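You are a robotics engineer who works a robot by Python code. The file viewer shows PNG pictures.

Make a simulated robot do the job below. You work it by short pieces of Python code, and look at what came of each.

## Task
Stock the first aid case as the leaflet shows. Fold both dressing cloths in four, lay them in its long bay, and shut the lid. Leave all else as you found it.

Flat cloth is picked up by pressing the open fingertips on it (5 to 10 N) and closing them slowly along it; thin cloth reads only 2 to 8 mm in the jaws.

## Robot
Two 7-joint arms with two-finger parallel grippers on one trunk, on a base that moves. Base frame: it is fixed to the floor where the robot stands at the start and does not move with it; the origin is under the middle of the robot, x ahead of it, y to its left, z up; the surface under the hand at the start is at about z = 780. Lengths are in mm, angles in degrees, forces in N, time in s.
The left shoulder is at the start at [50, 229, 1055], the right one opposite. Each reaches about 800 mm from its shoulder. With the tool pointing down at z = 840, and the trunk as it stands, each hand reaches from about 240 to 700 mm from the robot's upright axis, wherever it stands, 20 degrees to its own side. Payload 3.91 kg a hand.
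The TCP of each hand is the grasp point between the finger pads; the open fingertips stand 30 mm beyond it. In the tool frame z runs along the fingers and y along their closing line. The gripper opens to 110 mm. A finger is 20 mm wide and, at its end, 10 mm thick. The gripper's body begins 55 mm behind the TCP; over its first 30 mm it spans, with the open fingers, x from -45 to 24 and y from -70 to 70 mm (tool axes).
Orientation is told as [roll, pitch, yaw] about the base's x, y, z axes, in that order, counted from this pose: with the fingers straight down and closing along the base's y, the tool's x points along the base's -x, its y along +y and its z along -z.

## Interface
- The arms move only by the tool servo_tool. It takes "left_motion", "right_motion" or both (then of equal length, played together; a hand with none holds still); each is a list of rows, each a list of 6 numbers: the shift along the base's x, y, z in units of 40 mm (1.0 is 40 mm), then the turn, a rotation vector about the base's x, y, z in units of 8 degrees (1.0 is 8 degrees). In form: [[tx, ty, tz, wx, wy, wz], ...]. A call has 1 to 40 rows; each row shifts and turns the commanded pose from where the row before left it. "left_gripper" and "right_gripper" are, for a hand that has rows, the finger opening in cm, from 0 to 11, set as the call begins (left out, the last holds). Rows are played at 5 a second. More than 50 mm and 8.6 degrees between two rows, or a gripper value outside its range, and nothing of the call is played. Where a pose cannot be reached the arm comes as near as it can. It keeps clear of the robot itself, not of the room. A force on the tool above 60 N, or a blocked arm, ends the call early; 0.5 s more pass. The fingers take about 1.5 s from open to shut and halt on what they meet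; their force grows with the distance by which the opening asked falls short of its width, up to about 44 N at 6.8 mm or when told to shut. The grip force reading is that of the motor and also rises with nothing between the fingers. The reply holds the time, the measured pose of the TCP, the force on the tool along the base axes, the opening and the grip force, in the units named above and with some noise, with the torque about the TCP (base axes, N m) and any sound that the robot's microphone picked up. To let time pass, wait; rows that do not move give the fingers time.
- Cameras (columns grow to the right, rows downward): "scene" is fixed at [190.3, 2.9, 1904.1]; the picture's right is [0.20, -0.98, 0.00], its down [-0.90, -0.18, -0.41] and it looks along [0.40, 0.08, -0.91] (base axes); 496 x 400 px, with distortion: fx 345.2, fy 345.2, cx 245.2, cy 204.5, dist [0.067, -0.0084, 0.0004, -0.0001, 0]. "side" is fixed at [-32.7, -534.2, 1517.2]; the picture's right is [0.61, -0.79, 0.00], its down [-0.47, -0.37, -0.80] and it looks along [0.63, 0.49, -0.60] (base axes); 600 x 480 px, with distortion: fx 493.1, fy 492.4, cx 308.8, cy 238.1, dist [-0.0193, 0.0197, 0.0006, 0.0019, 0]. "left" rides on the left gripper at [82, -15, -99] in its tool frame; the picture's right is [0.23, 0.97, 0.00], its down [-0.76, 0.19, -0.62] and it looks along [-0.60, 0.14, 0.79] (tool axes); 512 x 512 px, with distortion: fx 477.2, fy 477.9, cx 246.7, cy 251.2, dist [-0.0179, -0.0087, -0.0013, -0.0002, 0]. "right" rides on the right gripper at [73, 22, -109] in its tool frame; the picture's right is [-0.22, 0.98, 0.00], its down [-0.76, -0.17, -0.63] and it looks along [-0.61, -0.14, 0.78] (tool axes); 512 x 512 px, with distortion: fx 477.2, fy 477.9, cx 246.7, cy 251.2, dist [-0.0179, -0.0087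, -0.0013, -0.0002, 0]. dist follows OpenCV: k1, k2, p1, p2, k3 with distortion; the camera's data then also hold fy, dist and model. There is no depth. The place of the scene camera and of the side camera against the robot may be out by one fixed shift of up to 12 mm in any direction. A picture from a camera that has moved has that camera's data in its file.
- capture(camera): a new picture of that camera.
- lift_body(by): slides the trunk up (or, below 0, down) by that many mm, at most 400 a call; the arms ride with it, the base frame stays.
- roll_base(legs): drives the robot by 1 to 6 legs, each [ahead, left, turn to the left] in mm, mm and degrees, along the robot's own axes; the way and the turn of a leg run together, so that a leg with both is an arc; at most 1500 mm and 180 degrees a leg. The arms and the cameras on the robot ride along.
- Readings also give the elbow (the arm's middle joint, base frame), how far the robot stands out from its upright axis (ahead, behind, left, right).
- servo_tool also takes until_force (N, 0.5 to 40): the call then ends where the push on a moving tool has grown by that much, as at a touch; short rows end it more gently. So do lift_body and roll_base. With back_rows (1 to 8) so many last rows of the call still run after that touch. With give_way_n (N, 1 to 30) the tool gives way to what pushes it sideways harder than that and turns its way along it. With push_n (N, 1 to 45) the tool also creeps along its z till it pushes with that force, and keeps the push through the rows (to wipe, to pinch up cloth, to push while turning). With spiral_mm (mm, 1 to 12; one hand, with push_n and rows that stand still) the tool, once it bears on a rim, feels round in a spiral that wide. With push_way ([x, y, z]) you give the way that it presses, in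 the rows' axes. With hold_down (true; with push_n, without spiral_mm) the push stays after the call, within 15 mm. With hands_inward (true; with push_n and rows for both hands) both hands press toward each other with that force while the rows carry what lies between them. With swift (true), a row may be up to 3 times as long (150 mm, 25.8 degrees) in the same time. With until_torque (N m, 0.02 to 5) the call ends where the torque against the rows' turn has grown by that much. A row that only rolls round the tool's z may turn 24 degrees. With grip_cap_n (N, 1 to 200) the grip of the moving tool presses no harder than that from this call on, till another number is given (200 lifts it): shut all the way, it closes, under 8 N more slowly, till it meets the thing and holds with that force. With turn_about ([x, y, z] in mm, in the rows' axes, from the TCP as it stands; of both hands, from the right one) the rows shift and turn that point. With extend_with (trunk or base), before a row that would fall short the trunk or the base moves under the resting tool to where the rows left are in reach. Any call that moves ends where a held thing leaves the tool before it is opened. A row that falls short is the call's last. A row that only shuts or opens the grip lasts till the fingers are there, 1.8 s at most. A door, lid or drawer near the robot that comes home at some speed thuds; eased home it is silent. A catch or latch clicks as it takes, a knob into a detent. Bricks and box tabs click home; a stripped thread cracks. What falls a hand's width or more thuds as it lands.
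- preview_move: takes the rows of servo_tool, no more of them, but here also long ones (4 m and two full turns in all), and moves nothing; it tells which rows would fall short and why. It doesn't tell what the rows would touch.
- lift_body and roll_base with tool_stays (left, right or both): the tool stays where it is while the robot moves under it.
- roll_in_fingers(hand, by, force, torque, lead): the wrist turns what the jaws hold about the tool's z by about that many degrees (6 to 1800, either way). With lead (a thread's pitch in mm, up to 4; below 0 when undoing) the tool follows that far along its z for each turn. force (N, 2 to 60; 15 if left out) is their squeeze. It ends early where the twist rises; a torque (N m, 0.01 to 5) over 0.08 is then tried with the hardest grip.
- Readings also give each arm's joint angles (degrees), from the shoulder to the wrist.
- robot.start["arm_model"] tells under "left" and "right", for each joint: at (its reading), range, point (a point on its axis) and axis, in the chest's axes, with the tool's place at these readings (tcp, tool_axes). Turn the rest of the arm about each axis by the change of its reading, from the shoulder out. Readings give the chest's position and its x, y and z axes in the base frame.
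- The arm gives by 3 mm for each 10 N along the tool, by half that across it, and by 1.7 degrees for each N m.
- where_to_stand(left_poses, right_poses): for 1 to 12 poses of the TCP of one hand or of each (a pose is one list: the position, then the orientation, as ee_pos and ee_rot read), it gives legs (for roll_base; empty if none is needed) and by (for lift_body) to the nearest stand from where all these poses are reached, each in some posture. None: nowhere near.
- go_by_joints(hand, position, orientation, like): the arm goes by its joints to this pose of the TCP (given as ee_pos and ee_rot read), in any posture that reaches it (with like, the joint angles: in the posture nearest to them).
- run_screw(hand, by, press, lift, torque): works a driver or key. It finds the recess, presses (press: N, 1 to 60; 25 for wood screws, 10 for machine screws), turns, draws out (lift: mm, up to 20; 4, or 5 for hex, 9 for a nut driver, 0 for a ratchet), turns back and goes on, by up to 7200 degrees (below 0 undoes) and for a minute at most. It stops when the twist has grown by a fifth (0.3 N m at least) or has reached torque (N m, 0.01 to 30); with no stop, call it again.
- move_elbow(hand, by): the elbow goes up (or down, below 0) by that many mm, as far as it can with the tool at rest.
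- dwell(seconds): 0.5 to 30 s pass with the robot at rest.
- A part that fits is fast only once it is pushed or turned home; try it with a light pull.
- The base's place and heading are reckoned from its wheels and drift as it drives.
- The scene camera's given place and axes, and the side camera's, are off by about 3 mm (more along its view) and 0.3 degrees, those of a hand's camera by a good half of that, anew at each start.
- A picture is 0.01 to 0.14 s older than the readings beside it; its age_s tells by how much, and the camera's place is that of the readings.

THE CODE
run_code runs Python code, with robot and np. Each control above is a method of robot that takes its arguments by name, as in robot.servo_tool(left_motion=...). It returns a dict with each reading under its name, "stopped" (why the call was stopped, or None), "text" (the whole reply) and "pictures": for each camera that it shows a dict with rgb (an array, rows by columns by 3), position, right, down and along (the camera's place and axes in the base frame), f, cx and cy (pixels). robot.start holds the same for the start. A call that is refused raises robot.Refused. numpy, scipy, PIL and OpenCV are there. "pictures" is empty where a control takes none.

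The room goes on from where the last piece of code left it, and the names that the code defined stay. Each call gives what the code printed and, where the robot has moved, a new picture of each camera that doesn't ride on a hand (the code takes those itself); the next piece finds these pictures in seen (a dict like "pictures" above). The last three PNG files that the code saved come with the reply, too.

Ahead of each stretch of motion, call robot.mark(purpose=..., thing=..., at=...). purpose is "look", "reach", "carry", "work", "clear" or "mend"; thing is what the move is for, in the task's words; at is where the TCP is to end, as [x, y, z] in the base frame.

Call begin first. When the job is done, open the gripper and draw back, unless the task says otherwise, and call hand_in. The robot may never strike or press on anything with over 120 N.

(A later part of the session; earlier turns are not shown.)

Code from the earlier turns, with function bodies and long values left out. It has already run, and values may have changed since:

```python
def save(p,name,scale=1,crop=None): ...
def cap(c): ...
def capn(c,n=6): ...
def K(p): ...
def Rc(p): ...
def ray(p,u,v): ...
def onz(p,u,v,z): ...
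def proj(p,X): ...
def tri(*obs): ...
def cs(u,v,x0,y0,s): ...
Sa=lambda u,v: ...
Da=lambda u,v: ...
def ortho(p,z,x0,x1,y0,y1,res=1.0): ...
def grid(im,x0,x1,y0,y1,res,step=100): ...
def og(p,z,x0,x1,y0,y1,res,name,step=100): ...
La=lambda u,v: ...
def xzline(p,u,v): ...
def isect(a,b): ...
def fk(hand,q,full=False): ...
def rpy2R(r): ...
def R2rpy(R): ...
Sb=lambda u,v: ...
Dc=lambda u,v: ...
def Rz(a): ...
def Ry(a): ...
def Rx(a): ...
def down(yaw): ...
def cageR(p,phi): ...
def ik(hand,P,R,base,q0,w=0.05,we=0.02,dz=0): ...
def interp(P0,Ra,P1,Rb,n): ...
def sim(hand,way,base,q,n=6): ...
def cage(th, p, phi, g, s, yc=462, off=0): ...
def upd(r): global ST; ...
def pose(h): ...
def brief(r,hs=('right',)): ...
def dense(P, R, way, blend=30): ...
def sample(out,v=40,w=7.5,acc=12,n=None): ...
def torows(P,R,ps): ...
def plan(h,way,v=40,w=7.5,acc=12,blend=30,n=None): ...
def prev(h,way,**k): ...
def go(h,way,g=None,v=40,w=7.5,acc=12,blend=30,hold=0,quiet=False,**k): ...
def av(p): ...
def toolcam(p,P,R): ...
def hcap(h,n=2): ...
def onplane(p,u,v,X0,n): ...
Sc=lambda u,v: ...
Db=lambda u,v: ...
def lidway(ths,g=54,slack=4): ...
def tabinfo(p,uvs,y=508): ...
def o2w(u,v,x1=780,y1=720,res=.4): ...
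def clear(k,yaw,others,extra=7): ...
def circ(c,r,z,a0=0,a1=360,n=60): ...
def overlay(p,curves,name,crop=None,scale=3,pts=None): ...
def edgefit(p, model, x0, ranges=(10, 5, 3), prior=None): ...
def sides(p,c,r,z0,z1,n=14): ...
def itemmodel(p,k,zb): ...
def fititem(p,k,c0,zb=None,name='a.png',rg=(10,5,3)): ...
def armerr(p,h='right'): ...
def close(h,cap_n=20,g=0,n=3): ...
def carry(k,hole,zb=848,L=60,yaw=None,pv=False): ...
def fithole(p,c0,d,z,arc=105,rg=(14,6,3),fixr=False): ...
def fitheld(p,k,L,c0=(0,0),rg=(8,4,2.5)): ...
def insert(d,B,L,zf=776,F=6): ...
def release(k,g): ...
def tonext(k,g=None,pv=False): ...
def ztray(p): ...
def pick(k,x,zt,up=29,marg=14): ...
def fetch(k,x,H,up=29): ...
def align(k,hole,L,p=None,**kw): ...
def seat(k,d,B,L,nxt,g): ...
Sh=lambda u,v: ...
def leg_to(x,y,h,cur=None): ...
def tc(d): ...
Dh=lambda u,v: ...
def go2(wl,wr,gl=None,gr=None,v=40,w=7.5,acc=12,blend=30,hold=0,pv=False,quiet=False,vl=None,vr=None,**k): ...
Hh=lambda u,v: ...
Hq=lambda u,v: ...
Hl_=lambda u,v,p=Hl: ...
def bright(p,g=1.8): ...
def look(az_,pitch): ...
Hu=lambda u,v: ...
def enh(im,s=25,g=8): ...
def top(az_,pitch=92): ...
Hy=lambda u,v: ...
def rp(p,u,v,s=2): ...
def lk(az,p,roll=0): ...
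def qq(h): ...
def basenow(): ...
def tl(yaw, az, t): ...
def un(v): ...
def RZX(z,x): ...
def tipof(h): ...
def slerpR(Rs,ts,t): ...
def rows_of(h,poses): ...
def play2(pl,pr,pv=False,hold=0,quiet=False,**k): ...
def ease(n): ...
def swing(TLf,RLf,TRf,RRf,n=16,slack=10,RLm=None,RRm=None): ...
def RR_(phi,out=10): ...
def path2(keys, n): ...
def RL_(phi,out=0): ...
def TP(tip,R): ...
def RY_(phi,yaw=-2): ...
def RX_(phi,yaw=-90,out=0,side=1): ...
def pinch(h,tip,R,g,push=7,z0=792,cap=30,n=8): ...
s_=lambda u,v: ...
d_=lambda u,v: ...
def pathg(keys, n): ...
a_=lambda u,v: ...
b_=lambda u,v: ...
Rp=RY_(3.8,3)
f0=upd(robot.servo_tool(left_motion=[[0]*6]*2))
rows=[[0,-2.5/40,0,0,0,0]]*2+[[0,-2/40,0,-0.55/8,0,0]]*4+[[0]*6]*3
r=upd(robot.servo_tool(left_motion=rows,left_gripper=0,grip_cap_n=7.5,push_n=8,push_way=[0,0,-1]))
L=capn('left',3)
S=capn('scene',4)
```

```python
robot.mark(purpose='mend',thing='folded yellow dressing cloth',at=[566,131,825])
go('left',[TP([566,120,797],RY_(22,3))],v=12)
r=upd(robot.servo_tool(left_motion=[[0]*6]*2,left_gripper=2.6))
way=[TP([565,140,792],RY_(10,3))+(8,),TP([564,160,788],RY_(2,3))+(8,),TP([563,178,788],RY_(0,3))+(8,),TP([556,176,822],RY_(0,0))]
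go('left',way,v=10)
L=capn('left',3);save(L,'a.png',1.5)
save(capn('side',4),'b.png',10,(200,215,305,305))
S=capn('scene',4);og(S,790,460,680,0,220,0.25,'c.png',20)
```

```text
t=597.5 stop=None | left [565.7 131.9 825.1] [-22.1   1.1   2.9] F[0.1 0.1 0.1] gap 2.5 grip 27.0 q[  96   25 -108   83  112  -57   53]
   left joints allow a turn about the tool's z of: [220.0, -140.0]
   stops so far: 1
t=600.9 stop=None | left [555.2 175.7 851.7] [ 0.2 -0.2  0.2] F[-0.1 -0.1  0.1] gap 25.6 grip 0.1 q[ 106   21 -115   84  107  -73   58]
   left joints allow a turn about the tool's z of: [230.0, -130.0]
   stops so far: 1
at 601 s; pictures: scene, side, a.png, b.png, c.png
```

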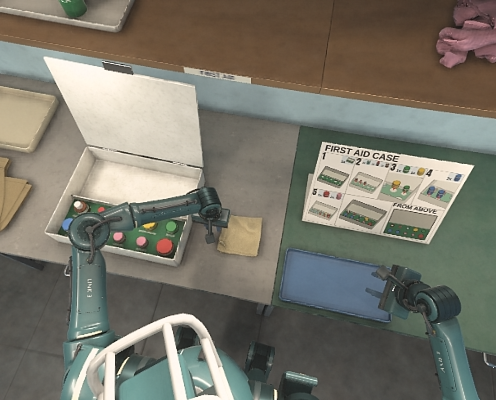

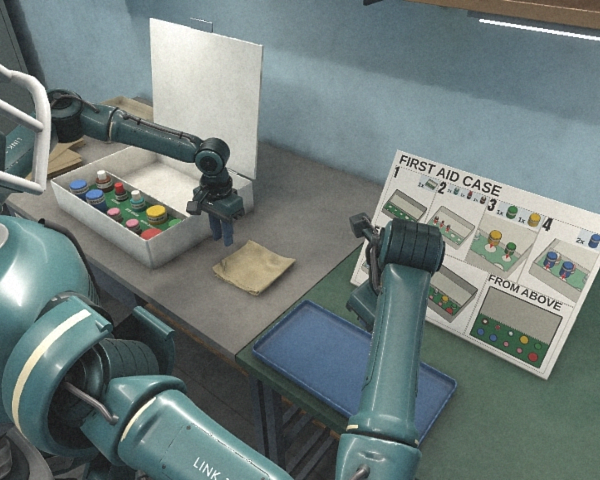

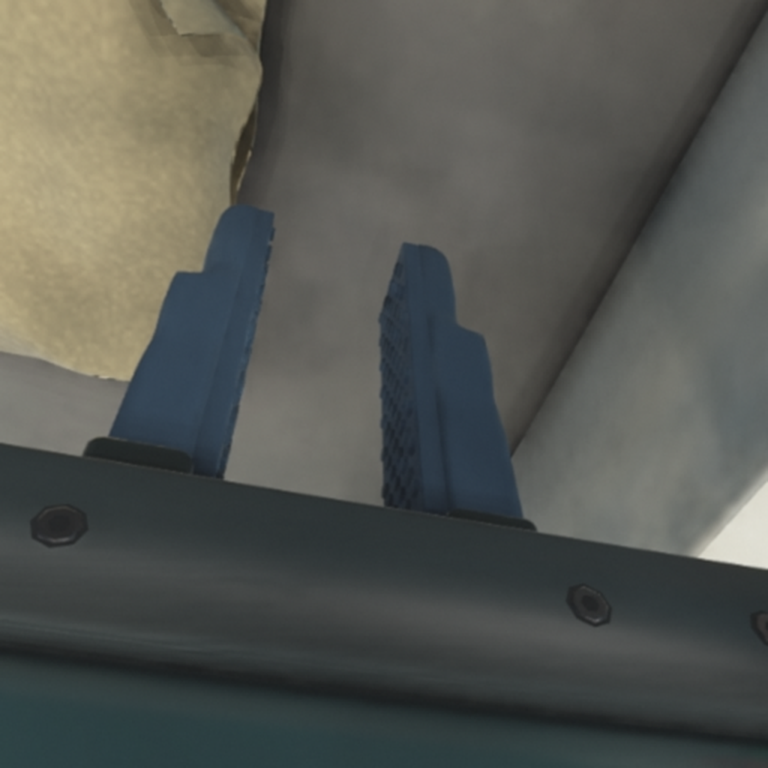

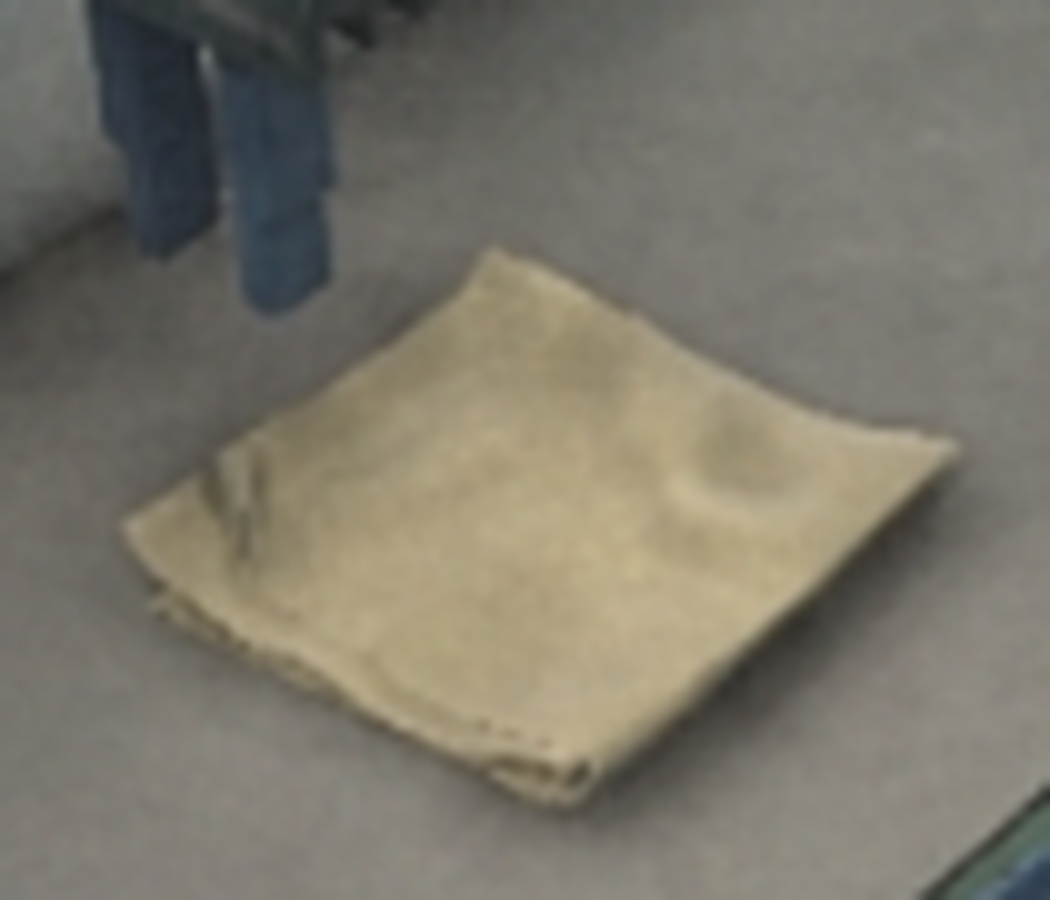

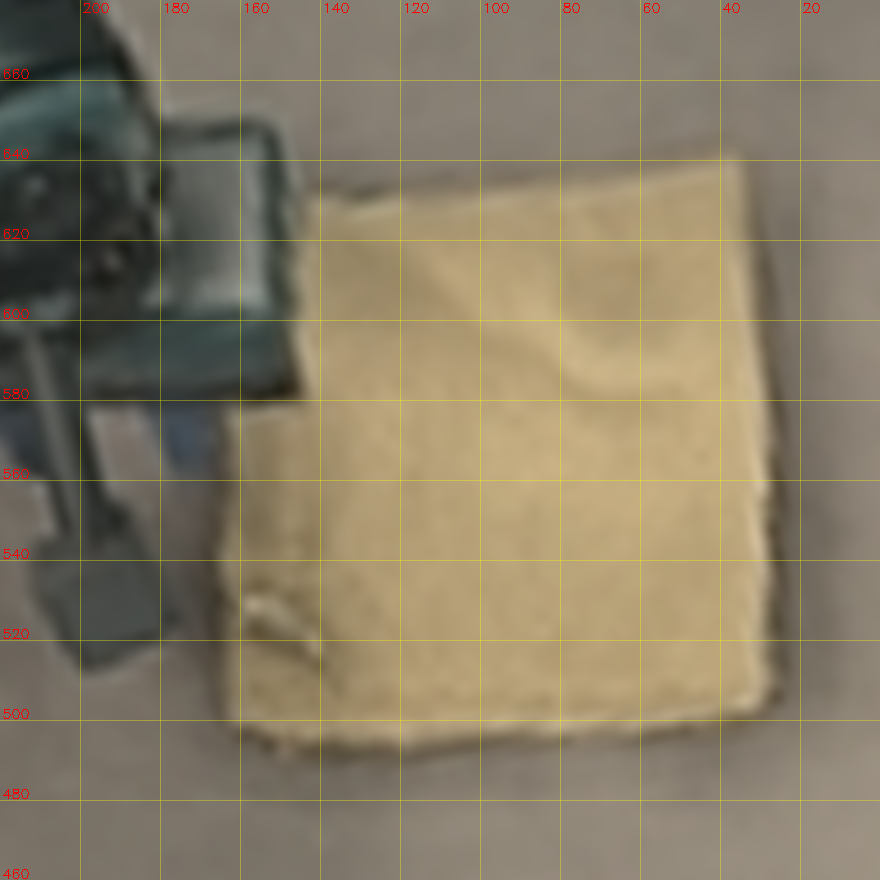

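```python
Rf=tl(-85,185,3.4)
way1=[TP([552,128,812],down(0))+(8,),TP([545,119,790],down(-5))+(6,),TP([499,156,788],down(-15))+(8,),TP([497,158,822],down(-25))]
way2=[TP([560,120,840],down(-55))+(25,),TP([617,91,822],Rf)+(10,),TP([617,91,800],Rf)]
r=prev('left',way1+way2,v=18)
if 'every row' in r['text']:
    robot.mark(purpose='work',thing='corner of the yellow dressing cloth',at=[499,156,818])
    go('left',way1,g=2,v=16,quiet=True)
    robot.mark(purpose='reach',thing='folded yellow dressing cloth',at=list(TP([617,91,782],Rf)[0]))
    go('left',way2,g=40,v=24)
    L=capn('left',3);save(L,'a.png',1.5)
    save(capn('side',4),'b.png',10,(200,215,305,305))
    og(L,783,520,700,0,180,0.25,'c.png',20)
```

```text
20 every row is in reach
t=606.4 stop=None | left [618.8  91.4 829.8] [ -3.4   0.2 -85. ] F[ 3.8 -2.4  1.8] gap 40.0 grip 0.0 q[  92   -2 -105   45  105  -84  -40]
   left joints allow a turn about the tool's z of: [130.0, -220.0]
   stops so far: 1
at 606 s; pictures: scene, side, a.png, b.png, c.png
```

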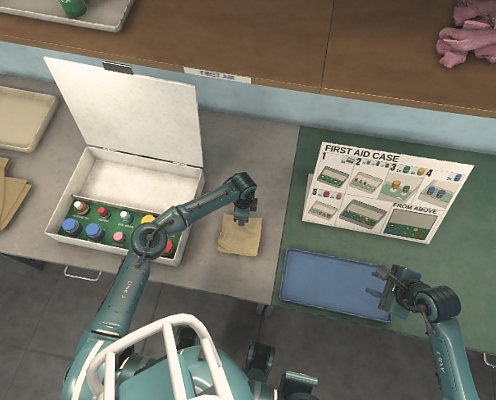

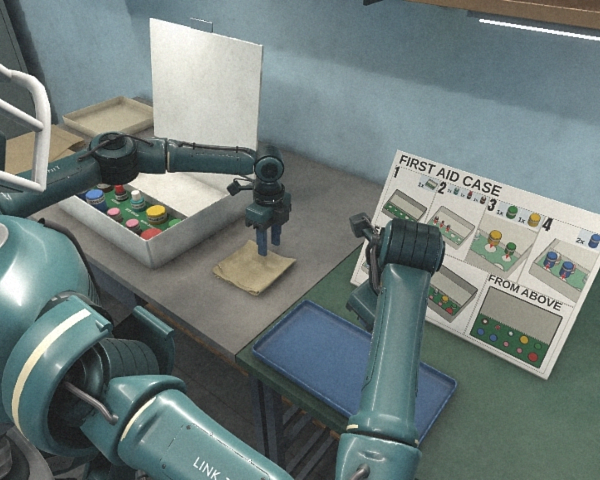

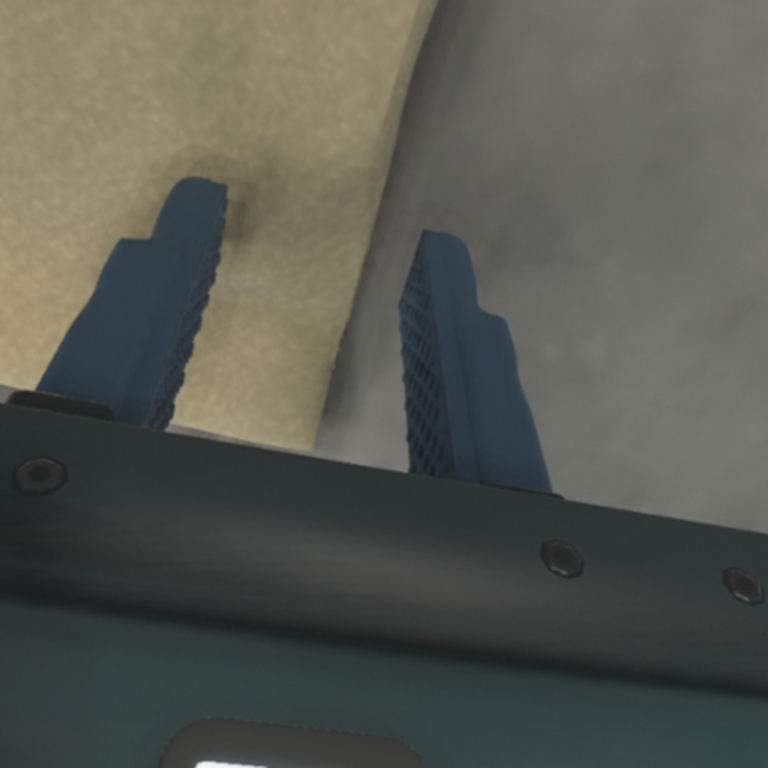

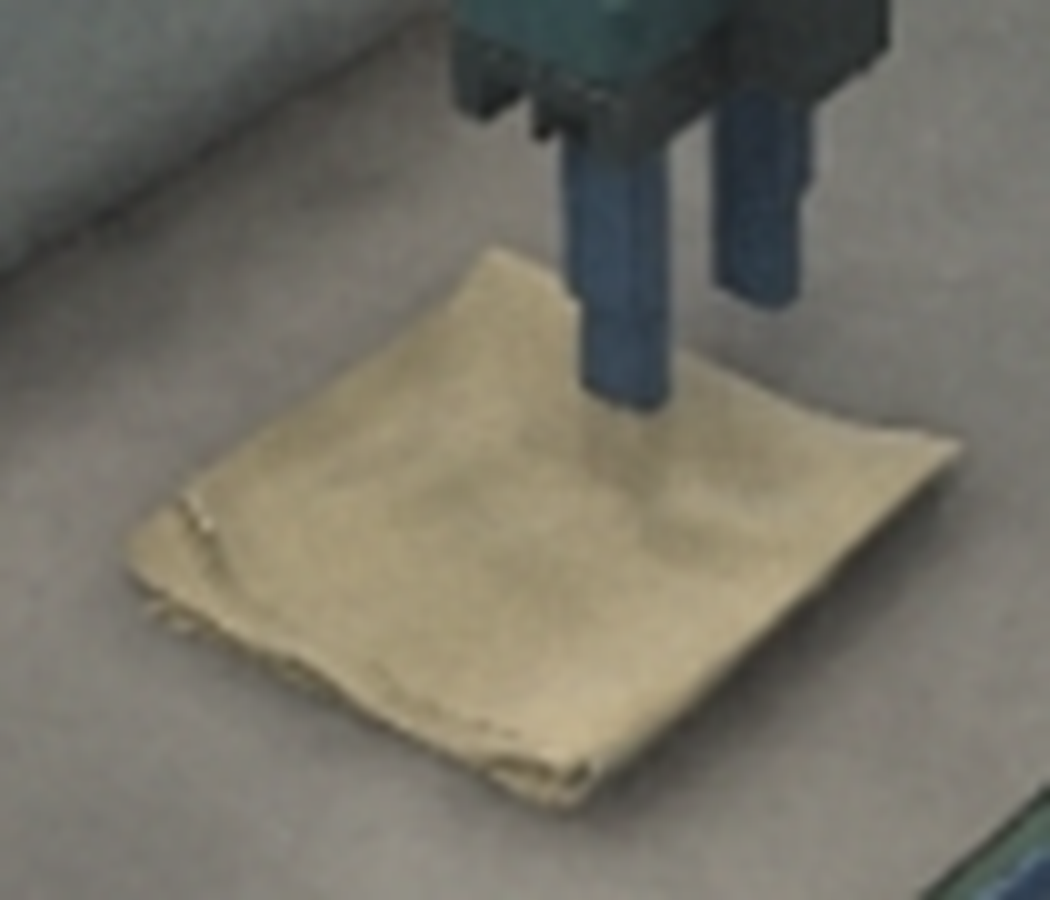

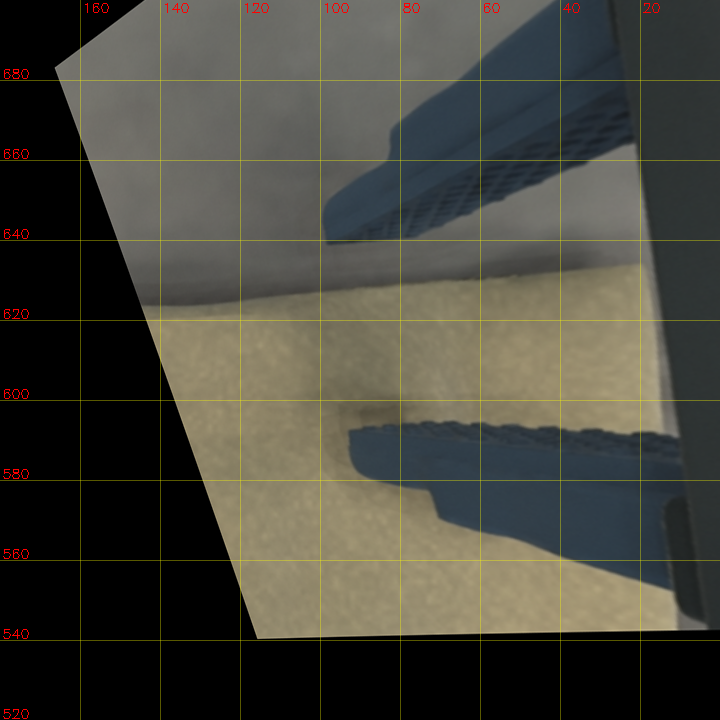

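```python
go('left',[TP([613.5,90,790],Rf)],v=8,quiet=True)
f0=upd(robot.servo_tool(left_motion=[[0]*6]*2));print(f0['left_force'],f0['left_torque'])
go('left',[TP([613.5,90,772],Rf)],v=4,until_force=5,quiet=True);print('touch',tipof('left'))
r=upd(robot.servo_tool(left_motion=[[0]*6]*3,push_n=9,push_way=[0,0,-1]));print(r['left_force'],r['left_torque'],tipof('left'))
L=capn('left',3);save(L,'a.png',1.5)
```

```text
[4.0, -2.5, 1.9] [0.34, 0.41, -0.04]
touch [613.1  89.6 781.2]
[-2.2, 1.9, 9.8] [-0.01, -0.08, 0.01] [613.2  89.5 780.9]
at 610 s; pictures: scene, side, a.png
```

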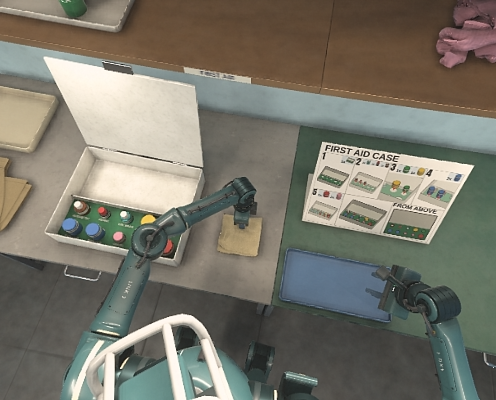

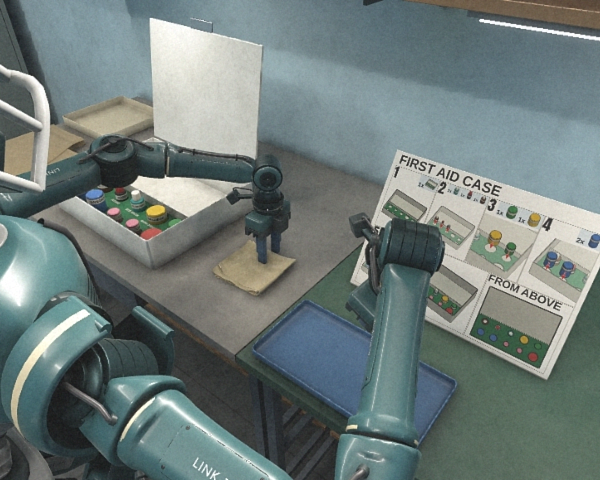

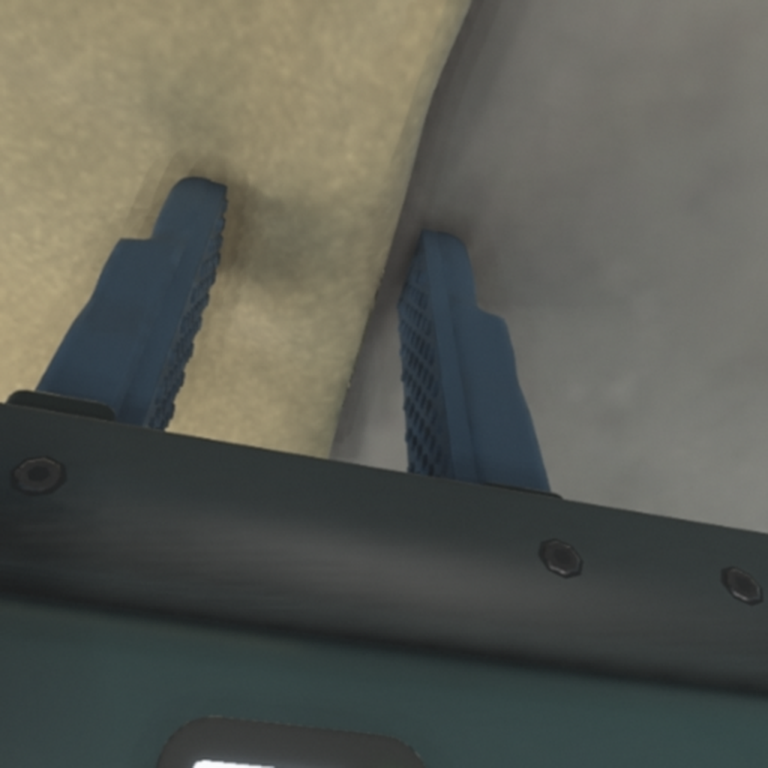

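```python
robot.mark(purpose='work',thing='folded yellow dressing cloth',at=[602,89,812])
ax=np.array([-np.sin(np.radians(5)),np.cos(np.radians(5)),0]);dv=-np.array([np.cos(np.radians(5)),np.sin(np.radians(5)),0])
rows=[list(dv*s/40)+list(ax*t/8) for s,t in zip([2.5,2.5,2,2,1.5,1.5],[0.3,0.7,1.1,1.4,1.4,1.2])]+[[0]*6]*3
r=upd(robot.servo_tool(left_motion=rows,left_gripper=0,grip_cap_n=7.5,push_n=9,push_way=[0,0,-1]));brief(r,('left',));print(r['left_torque'],tipof('left'))
L=capn('left',3);save(L,'a.png',1.5)
close('left',30,0,2)
robot.mark(purpose='carry',thing='folded yellow dressing cloth',at=[658,405,830])
T=tipof('left')
go('left',[TP([T[0]-8,T[1],830],tl(-85,185,6))],v=10)
L=capn('left',3);save(L,'c.png',1.5)
save(capn('side',4),'b.png',10,(200,215,305,305))
```

```text
t=612.7 stop=None | left [606.2  90.7 811.6] [ -8.8  -0.2 -84.8] F[4.6 1.  7.6] gap 14.7 grip 2.0 q[  90   -3 -105   42  108  -86  -42]
   left joints allow a turn about the tool's z of: [130.0, -220.0]
   stops so far: 1
[-0.04, -0.19, 0.06] [601.6  90.2 782. ]
t=613.3 stop=None | left [606.2  90.7 811.2] [ -8.9  -0.4 -84.8] F[3.7 1.4 8.8] gap 9.0 grip 21.5 q[  90   -3 -105   42  108  -86  -42]
   left joints allow a turn about the tool's z of: [130.0, -220.0]
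   stops so far: 1
t=615.2 stop=None | left [593.5  88.9 855.2] [ -7.    0.1 -85. ] F[ 0.2  0.  -0.1] gap 3.6 grip 23.4 q[  95    1 -103   52  107  -88  -36]
   left joints allow a turn about the tool's z of: [130.0, -210.0]
   stops so far: 1
at 615 s; pictures: scene, side, a.png, c.png, b.png
```

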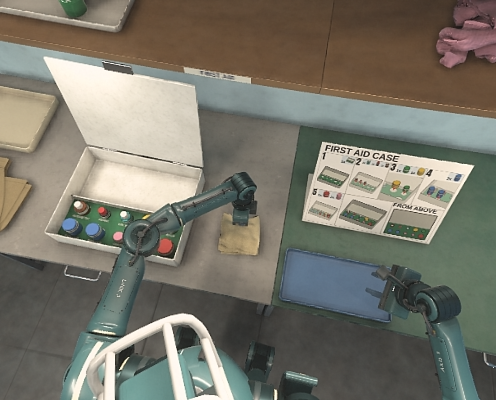

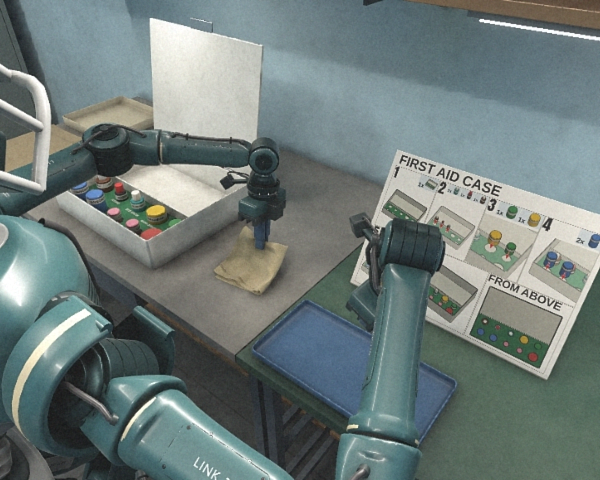

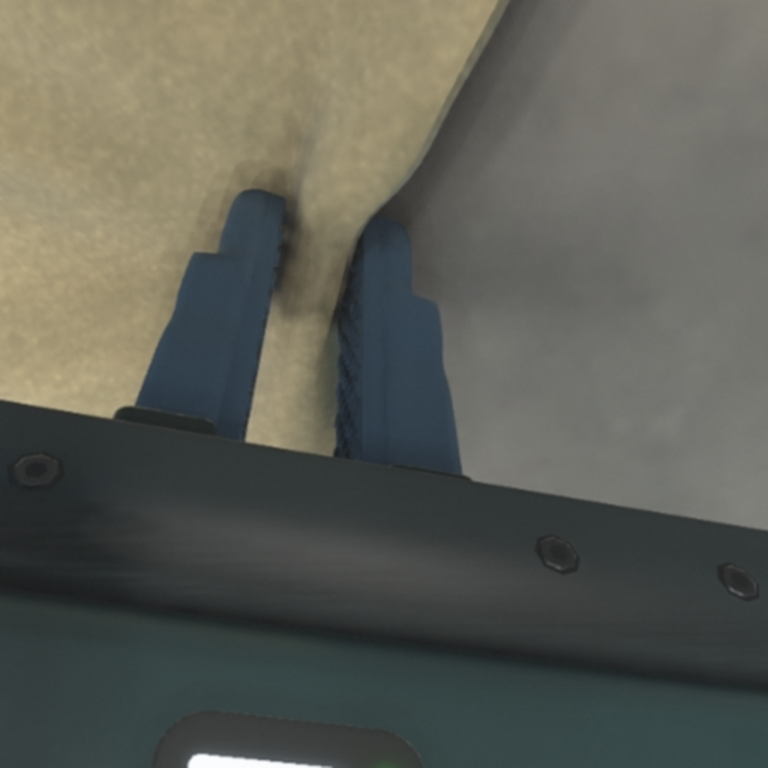

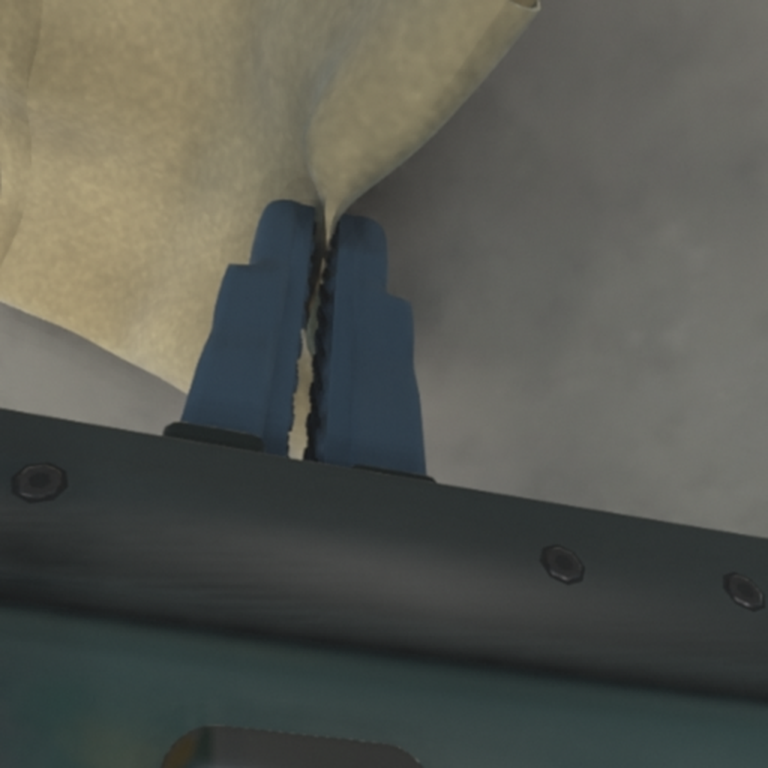

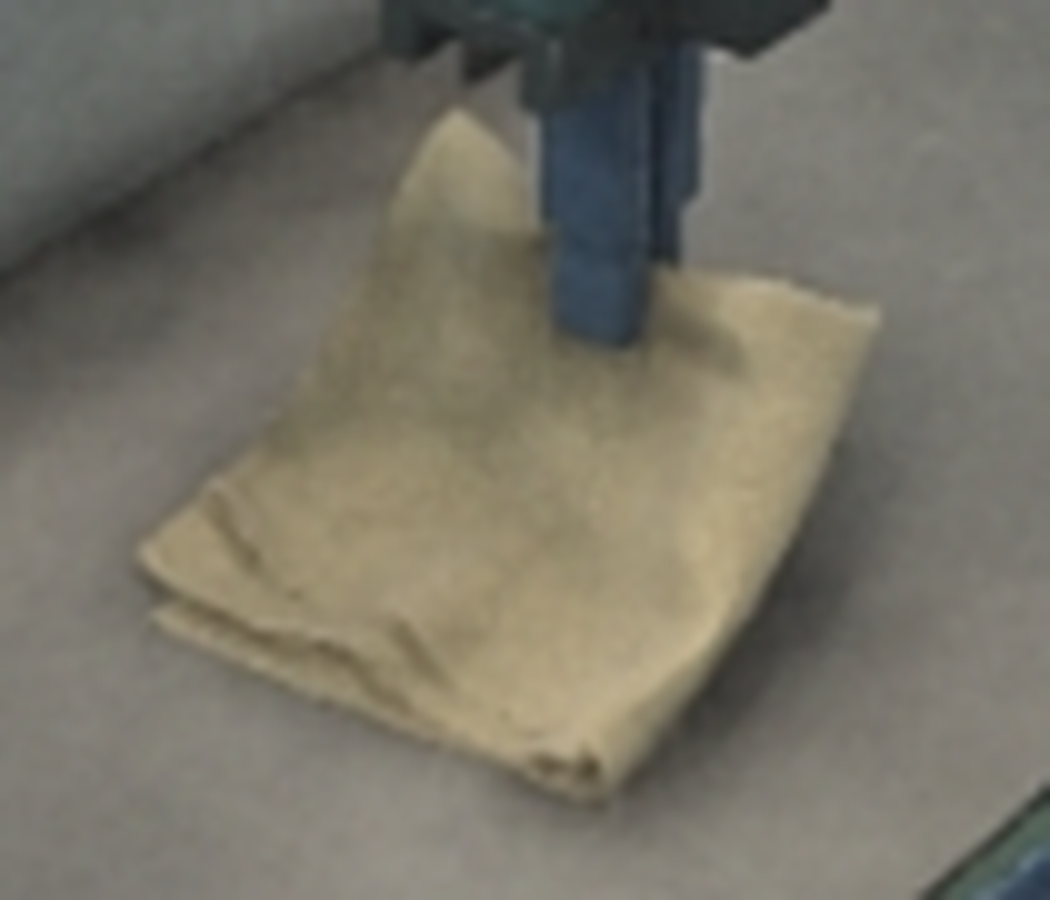

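```python
way=[TP([572,88,880],tl(-85,185,3))+(25,),TP([580,110,960],down(-70))+(30,),TP([610,160,1005],down(-45))]
r=prev('left',way,v=20)
if 'every row' in r['text']:
    go('left',way,v=20,w=6)
    L=capn('left',3);save(L,'c.png',1.5)
    save(capn('side',4),'b.png',6,(170,140,330,300))
    save(capn('scene',4),'a.png',8,(170,150,290,270))
```

```text
12 every row is in reach
t=618.4 stop=None | left [ 610.4  160.4 1034.7] [  0.2   0.3 -45.2] F[-1.6  1.3 -1. ] gap 3.4 grip 26.2 q[ 114    9 -102   53  113  -98   -2]
   left joints allow a turn about the tool's z of: [170.0, -180.0]
   stops so far: 1
at 619 s; pictures: scene, side, c.png, b.png, a.png
```

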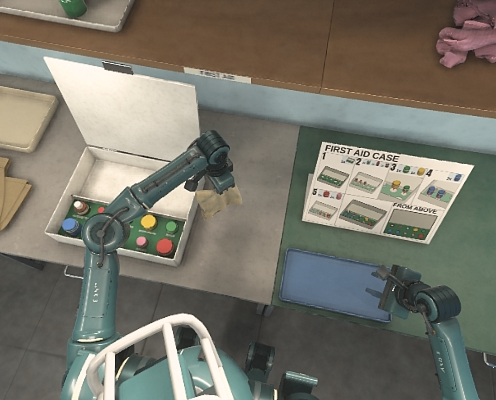

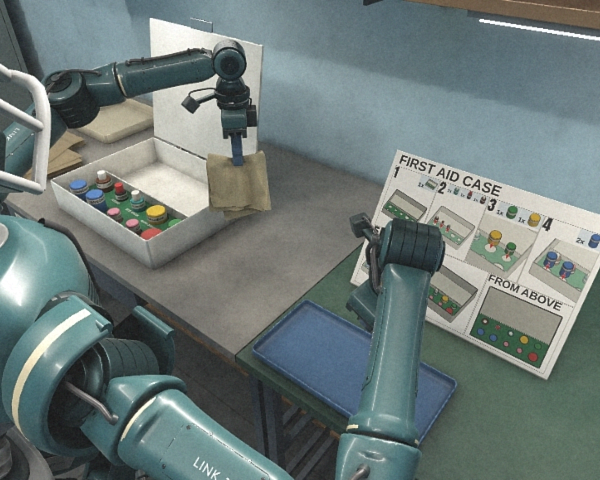

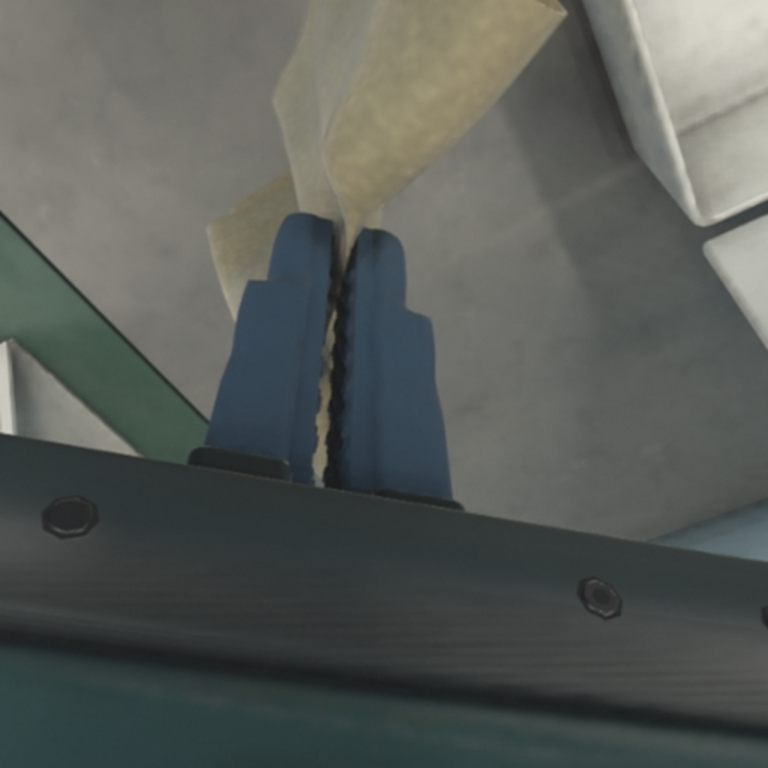

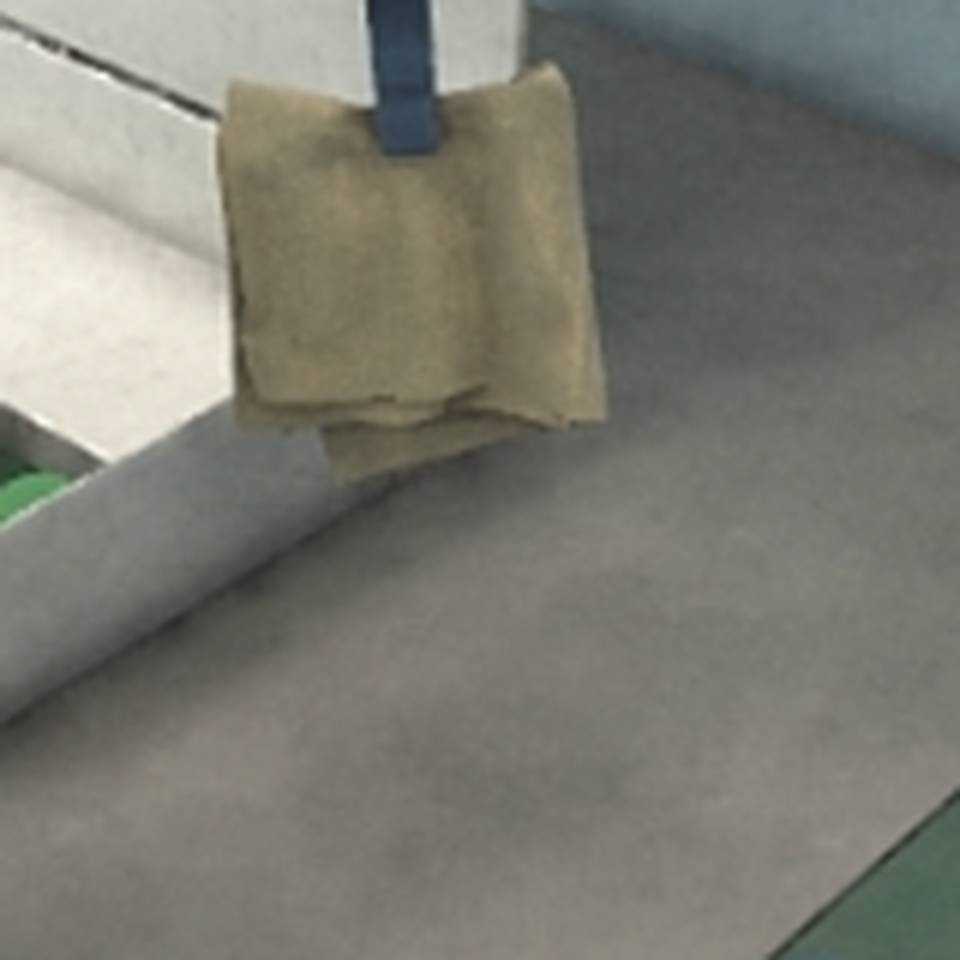

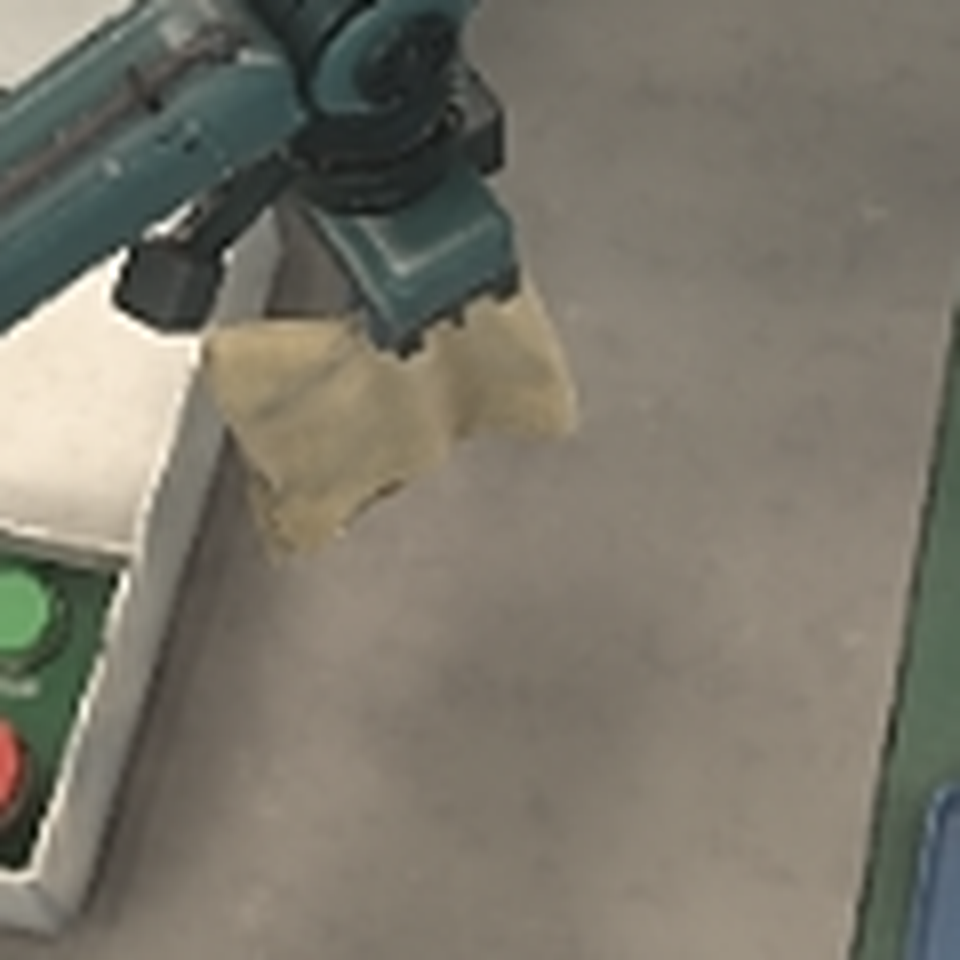

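```python
Rr=capn('right',3);save(Rr,'c.png',1.5)
D=capn('side',6);save(D,'b.png',12,(198,140,282,228))
L=capn('left',3);save(L,'a.png',2)
print(proj(Rr,np.array([610,160,950.])))
```

```text
[ 169538.7 2751419.8]
at 619 s; pictures: c.png, b.png, a.png
```

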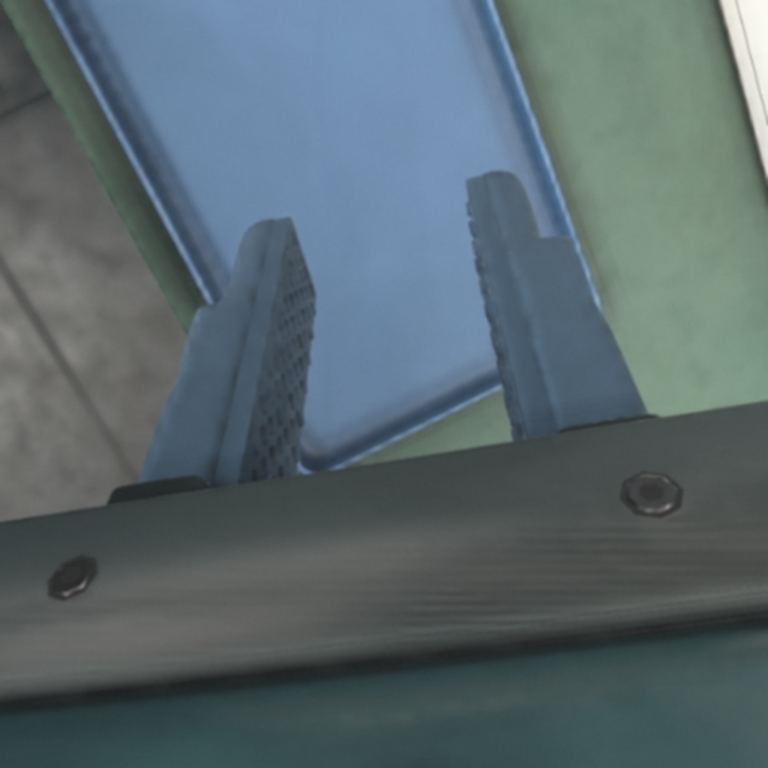

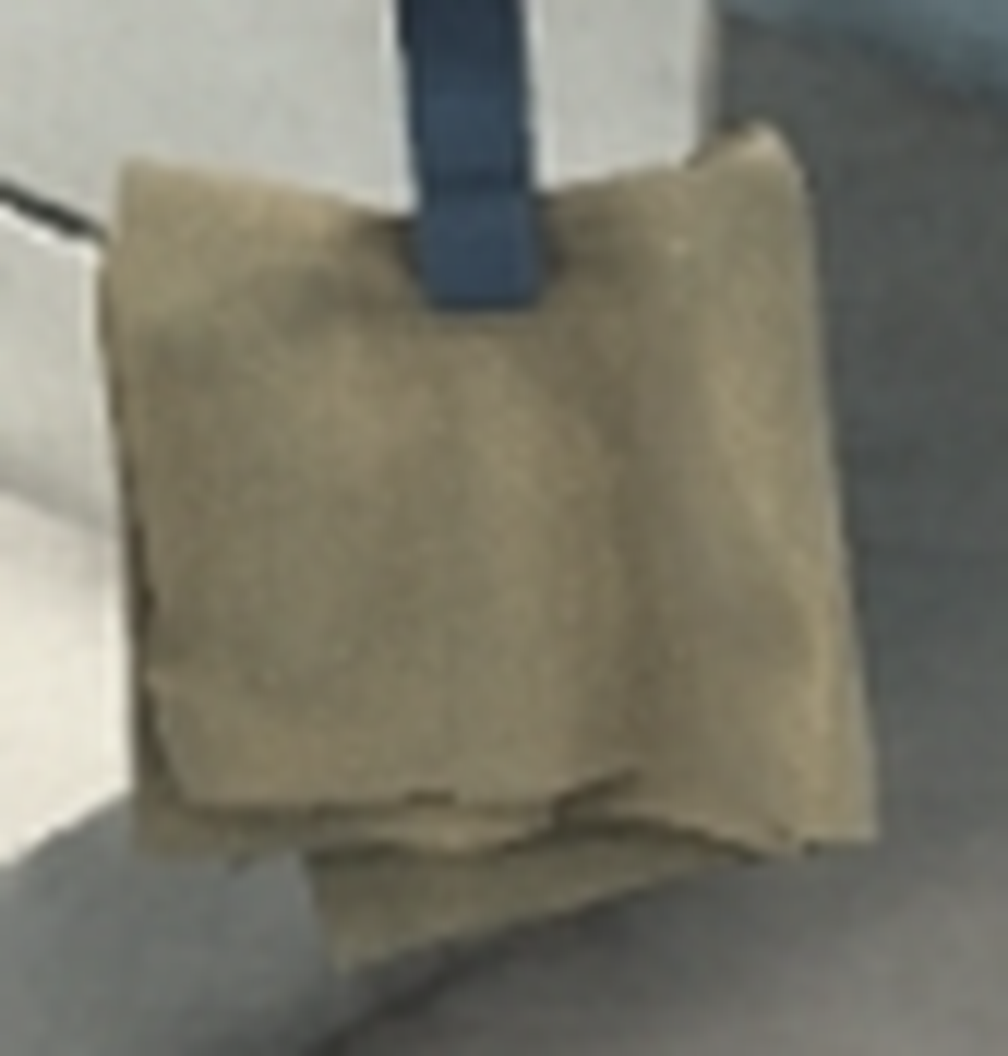

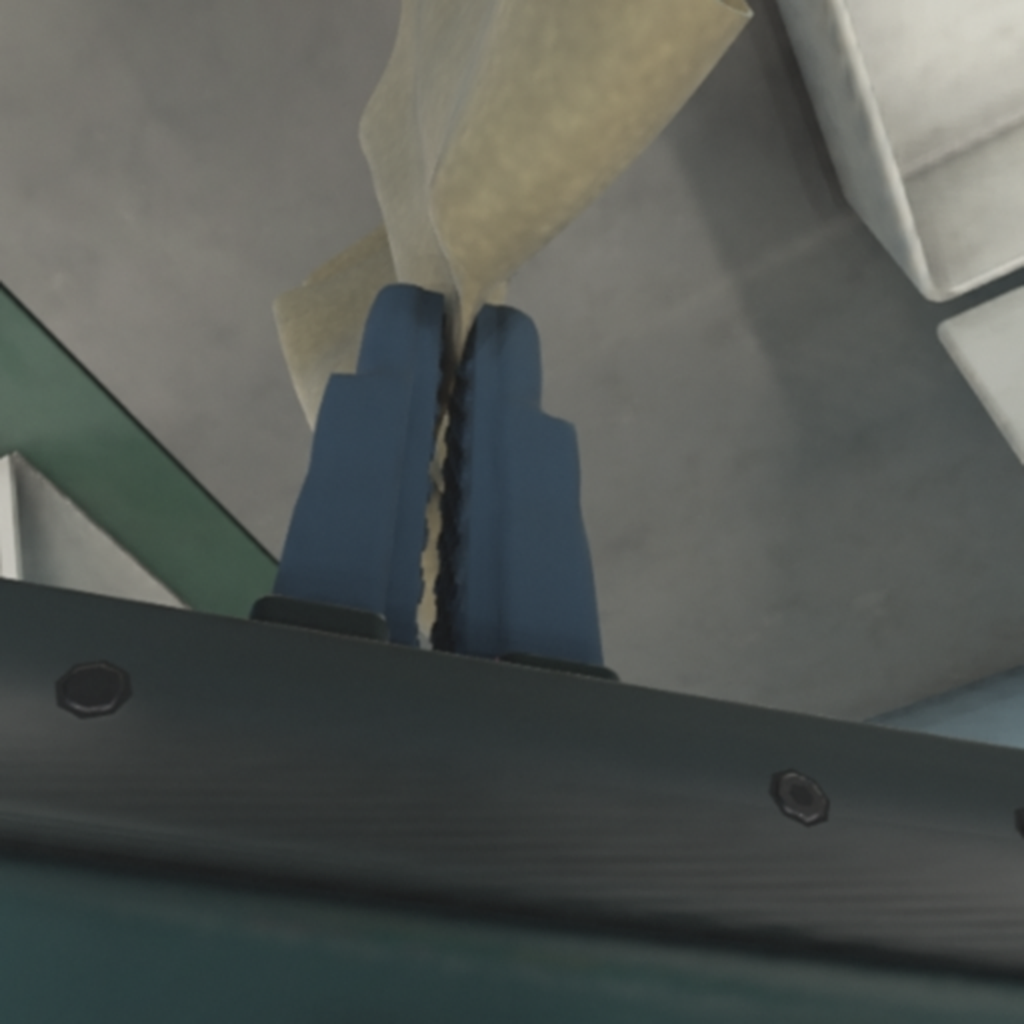

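```python
way=[TP([635,215,1036],down(-25))+(30,),TP([657,312,1036],RY_(4,0))+(25,),TP([657,314,945],RY_(12,0))]
r=prev('left',way,v=20,w=6)
if 'every row' in r['text']:
    robot.mark(purpose='carry',thing='folded yellow dressing cloth',at=[657,435,826])
    go('left',way,v=20,w=6)
    L=capn('left',3);save(L,'c.png',1.5)
    save(capn('side',4),'b.png',7,(110,110,260,260))
    save(capn('scene',4),'a.png',7,(90,130,230,270))
```

```text
14 every row is in reach
t=622.0 stop=None | left [656.7 320.1 974. ] [-11.8  -0.4   0.2] F[-3.7  2.6 -1.9] gap 3.4 grip 25.8 q[ 107   28 -104   50  116  -90   22]
   left joints allow a turn about the tool's z of: [190.0, -160.0]
   stops so far: 1
at 622 s; pictures: scene, side, c.png, b.png, a.png
```

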